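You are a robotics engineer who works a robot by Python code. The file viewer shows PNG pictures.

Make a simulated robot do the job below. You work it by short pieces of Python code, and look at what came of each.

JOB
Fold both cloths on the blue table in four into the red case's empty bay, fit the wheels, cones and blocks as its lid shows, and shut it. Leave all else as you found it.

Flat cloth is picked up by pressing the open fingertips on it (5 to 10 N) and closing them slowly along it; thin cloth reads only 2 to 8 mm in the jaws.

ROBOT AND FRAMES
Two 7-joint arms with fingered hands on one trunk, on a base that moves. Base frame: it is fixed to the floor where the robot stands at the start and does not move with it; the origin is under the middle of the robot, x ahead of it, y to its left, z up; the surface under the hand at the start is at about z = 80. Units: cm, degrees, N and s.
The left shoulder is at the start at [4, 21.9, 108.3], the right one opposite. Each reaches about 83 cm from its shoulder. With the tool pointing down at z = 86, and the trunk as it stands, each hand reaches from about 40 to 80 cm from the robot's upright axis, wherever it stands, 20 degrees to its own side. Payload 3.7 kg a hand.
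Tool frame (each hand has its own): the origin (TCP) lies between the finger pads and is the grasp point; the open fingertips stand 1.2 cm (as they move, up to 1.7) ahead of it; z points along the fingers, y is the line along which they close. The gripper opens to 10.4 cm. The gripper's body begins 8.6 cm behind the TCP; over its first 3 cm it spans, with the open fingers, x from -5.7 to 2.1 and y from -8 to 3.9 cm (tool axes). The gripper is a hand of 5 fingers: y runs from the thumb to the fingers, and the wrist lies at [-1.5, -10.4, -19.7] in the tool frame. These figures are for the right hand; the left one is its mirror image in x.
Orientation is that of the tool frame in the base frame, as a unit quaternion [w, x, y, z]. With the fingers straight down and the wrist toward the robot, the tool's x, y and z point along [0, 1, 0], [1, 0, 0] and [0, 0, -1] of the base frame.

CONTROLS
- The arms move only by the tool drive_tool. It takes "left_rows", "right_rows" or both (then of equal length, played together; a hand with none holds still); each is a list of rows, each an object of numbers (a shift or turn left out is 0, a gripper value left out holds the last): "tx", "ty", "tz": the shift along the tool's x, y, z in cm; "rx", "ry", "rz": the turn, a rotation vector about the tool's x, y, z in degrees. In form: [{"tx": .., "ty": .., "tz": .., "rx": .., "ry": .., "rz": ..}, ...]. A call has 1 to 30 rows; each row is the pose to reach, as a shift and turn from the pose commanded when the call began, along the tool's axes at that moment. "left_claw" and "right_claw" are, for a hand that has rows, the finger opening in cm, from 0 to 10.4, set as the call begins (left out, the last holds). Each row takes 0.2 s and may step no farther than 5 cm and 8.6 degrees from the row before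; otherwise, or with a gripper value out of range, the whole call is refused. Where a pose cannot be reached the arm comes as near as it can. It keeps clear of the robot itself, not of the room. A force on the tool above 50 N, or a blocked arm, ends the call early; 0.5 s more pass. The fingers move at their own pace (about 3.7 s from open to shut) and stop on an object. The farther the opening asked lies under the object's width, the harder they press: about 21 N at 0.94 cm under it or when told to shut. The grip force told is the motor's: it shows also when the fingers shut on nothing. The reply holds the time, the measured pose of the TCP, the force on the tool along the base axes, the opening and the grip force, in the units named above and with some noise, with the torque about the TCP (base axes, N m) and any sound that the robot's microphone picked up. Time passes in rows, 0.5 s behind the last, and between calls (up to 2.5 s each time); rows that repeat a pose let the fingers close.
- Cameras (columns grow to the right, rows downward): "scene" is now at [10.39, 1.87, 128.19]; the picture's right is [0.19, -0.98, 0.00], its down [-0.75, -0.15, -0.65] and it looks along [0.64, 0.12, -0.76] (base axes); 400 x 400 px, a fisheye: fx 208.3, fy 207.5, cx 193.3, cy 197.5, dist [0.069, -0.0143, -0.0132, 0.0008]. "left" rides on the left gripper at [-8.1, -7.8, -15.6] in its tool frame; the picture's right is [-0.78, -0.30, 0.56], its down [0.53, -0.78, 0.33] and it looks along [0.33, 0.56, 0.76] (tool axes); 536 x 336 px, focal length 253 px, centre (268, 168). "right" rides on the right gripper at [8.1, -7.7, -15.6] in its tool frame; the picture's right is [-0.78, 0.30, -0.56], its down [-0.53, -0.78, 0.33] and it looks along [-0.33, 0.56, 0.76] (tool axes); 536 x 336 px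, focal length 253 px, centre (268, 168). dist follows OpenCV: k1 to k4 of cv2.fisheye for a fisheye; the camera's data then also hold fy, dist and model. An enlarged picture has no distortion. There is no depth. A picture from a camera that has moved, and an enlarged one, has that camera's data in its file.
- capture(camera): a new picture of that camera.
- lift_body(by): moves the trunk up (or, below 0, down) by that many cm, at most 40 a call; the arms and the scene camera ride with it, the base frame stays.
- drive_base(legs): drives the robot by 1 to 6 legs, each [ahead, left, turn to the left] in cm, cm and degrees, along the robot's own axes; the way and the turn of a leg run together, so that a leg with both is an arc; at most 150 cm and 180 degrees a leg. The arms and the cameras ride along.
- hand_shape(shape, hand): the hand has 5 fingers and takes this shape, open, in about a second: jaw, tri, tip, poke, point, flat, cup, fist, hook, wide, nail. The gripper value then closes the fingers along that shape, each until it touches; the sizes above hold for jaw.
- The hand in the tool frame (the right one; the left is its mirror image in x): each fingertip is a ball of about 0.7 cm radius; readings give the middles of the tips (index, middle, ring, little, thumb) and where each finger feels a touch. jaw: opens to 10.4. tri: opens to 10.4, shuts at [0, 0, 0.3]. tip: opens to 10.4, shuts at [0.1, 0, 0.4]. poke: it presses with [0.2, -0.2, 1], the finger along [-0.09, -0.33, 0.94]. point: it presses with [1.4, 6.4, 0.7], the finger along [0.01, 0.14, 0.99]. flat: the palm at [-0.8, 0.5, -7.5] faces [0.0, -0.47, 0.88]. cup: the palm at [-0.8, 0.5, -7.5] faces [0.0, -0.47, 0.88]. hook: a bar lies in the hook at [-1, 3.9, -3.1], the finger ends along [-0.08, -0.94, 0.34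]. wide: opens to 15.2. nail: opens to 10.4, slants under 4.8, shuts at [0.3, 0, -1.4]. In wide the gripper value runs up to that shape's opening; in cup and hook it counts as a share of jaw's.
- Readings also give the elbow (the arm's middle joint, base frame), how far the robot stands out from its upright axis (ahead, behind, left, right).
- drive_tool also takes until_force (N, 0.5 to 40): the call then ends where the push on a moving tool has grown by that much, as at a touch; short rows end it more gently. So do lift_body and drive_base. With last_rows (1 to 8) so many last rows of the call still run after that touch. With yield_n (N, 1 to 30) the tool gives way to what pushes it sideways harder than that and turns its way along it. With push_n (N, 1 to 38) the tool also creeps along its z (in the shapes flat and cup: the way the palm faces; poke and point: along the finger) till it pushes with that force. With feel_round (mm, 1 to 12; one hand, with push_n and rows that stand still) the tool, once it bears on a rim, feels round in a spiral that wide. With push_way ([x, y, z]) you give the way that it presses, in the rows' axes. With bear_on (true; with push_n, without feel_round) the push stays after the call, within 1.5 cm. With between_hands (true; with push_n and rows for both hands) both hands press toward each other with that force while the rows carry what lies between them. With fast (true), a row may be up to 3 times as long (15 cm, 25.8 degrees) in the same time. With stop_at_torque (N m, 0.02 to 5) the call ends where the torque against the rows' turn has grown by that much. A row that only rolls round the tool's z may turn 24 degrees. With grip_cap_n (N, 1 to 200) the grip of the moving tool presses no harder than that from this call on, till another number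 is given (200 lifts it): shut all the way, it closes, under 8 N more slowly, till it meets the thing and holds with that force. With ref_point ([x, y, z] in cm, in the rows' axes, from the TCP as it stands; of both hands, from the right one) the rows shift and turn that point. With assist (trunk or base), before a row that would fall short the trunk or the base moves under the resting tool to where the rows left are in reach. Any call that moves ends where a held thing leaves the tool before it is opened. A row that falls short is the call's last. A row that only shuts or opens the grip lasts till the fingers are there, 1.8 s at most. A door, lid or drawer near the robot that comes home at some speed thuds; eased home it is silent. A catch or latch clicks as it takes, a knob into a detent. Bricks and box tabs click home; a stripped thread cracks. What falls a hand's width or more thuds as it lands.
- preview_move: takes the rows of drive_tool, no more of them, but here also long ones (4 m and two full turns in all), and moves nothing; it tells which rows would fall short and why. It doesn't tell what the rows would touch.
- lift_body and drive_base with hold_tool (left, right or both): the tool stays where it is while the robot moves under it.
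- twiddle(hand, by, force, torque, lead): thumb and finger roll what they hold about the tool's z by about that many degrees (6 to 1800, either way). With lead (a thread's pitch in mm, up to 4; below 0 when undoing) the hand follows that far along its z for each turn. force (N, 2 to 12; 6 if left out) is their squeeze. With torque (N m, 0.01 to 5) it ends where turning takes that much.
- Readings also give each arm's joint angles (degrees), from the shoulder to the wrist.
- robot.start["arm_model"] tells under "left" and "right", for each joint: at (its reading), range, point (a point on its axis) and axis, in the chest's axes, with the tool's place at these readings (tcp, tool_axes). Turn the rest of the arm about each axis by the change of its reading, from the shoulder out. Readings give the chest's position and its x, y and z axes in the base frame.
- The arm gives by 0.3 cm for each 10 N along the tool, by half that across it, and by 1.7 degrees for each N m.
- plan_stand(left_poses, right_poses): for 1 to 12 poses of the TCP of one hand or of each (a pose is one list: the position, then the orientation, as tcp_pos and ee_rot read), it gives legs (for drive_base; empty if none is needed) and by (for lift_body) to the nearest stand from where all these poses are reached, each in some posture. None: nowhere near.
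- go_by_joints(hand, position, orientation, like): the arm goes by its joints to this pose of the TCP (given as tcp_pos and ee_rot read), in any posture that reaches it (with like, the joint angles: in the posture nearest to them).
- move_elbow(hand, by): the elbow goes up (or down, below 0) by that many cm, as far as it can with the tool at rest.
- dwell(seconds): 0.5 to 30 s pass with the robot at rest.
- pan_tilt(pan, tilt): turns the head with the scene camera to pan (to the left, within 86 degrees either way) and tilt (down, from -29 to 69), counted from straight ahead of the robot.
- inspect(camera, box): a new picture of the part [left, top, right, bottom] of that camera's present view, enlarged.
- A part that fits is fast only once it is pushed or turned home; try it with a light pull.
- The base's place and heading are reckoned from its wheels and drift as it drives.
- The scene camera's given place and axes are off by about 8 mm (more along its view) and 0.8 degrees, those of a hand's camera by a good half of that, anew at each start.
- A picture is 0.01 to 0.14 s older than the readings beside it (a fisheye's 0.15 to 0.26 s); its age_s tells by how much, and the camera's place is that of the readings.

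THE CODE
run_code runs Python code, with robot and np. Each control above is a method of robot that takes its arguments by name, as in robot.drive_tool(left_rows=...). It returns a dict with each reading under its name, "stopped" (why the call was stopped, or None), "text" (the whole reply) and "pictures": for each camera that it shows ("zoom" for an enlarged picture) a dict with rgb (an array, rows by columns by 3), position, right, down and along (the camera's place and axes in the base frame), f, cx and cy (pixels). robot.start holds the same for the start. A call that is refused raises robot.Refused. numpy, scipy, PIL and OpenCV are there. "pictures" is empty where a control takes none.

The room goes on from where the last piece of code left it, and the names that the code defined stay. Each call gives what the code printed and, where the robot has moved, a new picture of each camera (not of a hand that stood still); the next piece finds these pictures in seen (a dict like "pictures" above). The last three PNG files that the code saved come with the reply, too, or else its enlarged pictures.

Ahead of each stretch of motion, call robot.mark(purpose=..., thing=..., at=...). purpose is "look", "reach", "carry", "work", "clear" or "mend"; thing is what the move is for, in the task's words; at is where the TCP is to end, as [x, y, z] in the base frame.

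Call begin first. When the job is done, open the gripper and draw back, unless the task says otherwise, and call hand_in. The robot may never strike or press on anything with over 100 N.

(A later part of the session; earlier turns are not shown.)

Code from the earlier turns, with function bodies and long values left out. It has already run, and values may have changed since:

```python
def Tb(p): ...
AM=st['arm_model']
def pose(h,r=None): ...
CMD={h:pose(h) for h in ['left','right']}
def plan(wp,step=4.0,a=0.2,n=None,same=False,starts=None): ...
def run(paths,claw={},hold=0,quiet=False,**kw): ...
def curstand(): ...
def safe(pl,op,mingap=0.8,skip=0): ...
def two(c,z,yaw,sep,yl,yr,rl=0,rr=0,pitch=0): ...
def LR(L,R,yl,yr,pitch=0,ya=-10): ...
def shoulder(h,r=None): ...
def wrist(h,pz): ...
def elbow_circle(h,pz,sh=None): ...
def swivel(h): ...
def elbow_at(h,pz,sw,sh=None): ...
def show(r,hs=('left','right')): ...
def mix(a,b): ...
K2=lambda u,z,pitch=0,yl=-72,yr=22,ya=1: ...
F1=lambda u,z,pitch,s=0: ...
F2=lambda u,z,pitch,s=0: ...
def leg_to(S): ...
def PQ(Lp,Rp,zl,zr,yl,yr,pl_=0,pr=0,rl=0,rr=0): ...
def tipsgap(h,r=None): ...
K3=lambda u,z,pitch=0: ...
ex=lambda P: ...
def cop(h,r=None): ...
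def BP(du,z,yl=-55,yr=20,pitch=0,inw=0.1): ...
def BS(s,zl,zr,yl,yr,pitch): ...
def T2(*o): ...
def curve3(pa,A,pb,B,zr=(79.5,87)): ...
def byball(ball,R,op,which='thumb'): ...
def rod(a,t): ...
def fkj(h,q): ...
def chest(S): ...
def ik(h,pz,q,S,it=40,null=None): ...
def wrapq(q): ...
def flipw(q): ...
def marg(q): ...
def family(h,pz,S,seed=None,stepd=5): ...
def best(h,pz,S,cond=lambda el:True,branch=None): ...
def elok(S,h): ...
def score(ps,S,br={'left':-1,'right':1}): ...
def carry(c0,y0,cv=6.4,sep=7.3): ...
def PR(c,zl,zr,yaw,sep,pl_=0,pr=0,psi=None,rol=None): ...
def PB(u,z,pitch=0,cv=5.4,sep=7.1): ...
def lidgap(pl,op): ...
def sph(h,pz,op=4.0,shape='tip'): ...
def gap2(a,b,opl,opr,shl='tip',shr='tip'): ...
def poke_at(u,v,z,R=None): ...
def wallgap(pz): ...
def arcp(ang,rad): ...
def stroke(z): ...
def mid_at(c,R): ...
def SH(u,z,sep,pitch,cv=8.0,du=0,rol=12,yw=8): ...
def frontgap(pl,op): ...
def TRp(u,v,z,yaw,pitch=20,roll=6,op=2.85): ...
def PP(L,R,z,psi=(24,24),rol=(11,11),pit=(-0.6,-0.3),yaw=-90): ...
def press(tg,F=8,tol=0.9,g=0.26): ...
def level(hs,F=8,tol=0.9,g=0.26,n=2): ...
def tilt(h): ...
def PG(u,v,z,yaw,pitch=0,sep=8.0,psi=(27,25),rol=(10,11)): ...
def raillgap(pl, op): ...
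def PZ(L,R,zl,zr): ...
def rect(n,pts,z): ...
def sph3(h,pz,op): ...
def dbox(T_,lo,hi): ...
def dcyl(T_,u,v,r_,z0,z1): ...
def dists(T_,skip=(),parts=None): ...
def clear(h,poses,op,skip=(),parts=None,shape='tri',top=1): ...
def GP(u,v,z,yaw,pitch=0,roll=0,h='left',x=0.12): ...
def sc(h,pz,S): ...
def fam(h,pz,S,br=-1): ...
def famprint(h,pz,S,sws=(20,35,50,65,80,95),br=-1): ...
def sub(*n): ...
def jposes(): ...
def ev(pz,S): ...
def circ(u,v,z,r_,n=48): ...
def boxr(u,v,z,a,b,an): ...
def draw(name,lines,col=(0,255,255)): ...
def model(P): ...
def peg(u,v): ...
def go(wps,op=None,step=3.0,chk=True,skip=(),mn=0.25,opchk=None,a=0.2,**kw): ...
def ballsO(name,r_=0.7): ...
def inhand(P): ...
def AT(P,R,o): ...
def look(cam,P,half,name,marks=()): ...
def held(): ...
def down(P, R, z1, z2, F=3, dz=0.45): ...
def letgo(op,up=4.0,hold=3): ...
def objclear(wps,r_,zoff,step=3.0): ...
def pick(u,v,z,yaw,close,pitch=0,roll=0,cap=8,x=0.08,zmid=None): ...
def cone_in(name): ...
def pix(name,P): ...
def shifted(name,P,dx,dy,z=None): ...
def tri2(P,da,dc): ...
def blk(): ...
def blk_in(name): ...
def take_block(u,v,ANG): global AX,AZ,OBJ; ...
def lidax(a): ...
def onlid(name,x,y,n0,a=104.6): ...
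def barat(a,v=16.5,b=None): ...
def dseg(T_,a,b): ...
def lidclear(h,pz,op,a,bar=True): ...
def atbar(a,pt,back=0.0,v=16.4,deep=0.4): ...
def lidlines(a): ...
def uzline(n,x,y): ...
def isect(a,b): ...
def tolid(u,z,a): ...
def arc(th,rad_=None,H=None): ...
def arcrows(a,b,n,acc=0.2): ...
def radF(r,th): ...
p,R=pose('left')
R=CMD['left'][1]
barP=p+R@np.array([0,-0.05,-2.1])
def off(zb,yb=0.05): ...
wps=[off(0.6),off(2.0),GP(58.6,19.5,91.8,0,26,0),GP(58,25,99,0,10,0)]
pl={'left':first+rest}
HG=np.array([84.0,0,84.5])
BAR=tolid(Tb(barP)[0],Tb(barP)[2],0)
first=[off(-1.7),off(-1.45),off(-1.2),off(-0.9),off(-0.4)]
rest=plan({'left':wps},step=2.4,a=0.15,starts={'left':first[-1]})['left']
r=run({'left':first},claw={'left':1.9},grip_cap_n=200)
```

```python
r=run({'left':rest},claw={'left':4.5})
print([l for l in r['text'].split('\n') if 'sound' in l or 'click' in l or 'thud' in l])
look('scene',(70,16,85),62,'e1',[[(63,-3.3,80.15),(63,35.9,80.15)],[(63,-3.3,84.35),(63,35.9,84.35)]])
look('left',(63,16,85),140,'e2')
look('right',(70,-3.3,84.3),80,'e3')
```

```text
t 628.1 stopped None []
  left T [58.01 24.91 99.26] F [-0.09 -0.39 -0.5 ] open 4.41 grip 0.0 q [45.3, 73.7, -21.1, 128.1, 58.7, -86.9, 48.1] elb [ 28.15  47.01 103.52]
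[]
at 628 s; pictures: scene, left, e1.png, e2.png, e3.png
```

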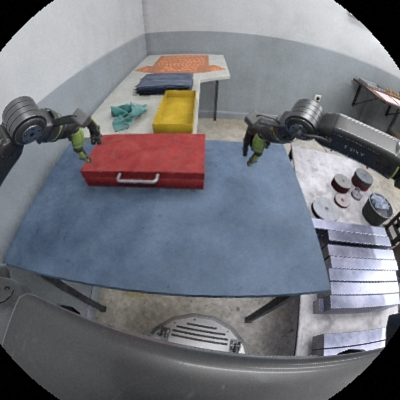

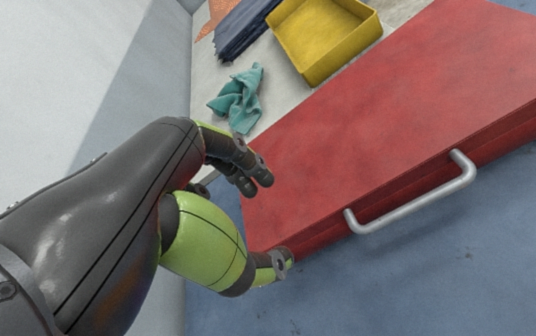

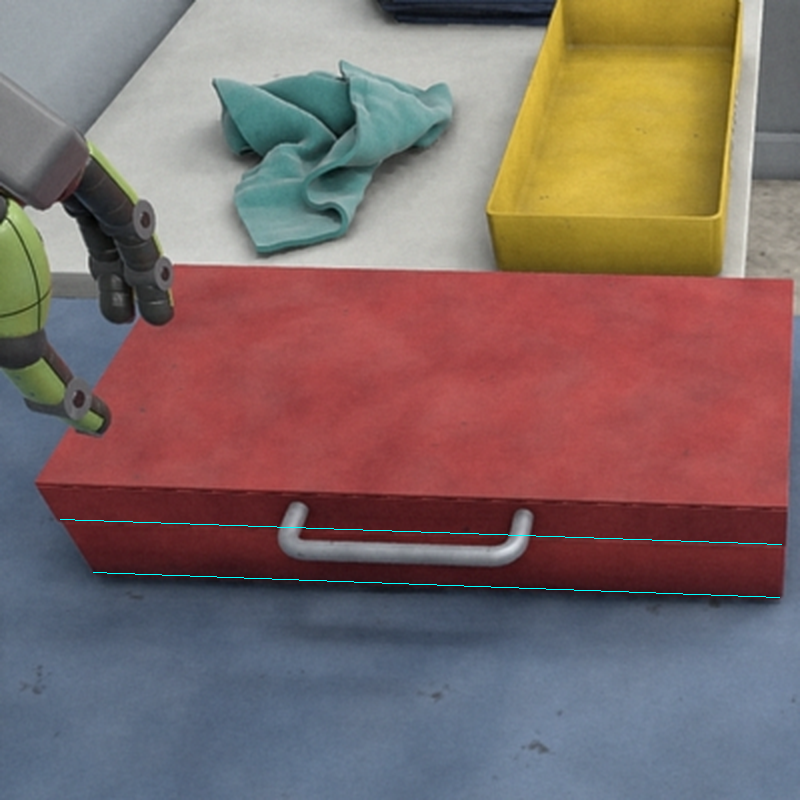

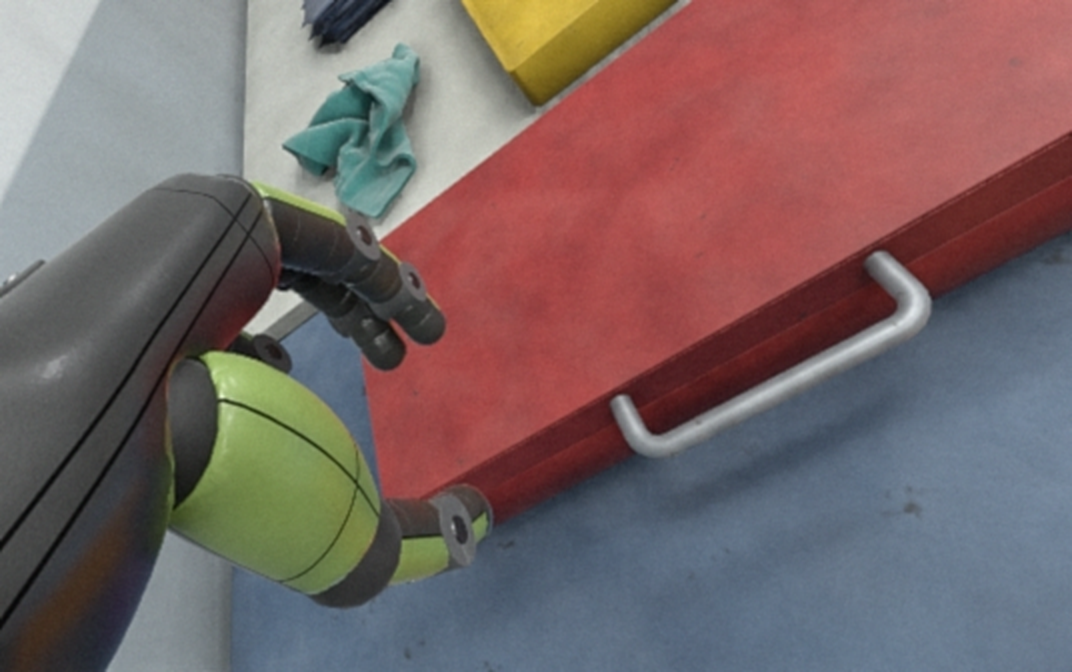

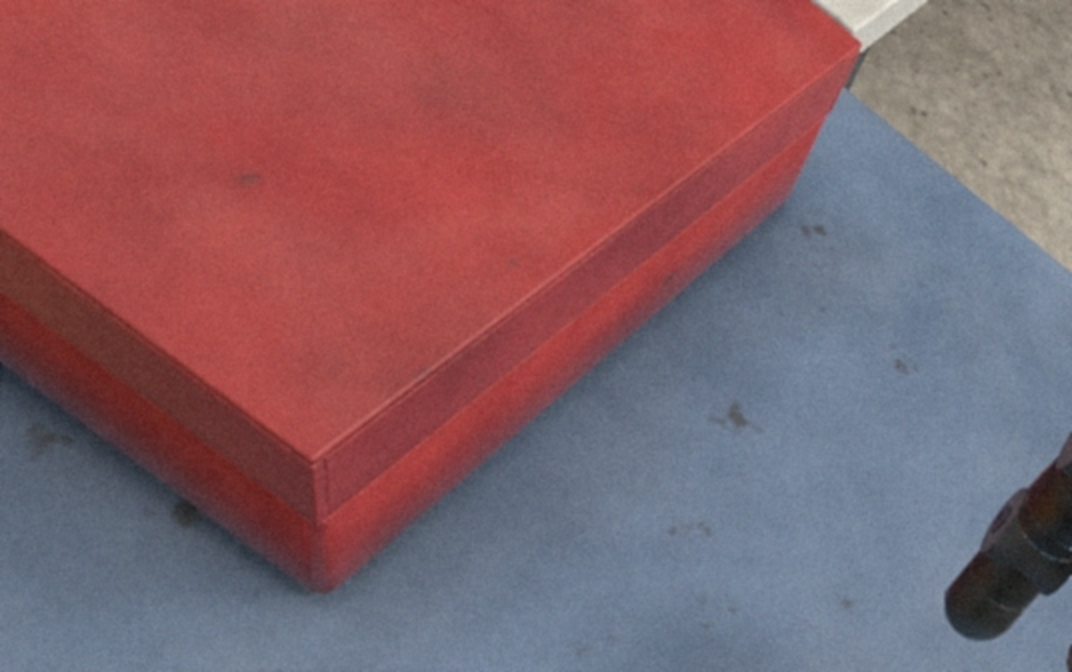

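Request:
hand_in()

```text
Handed in.
```

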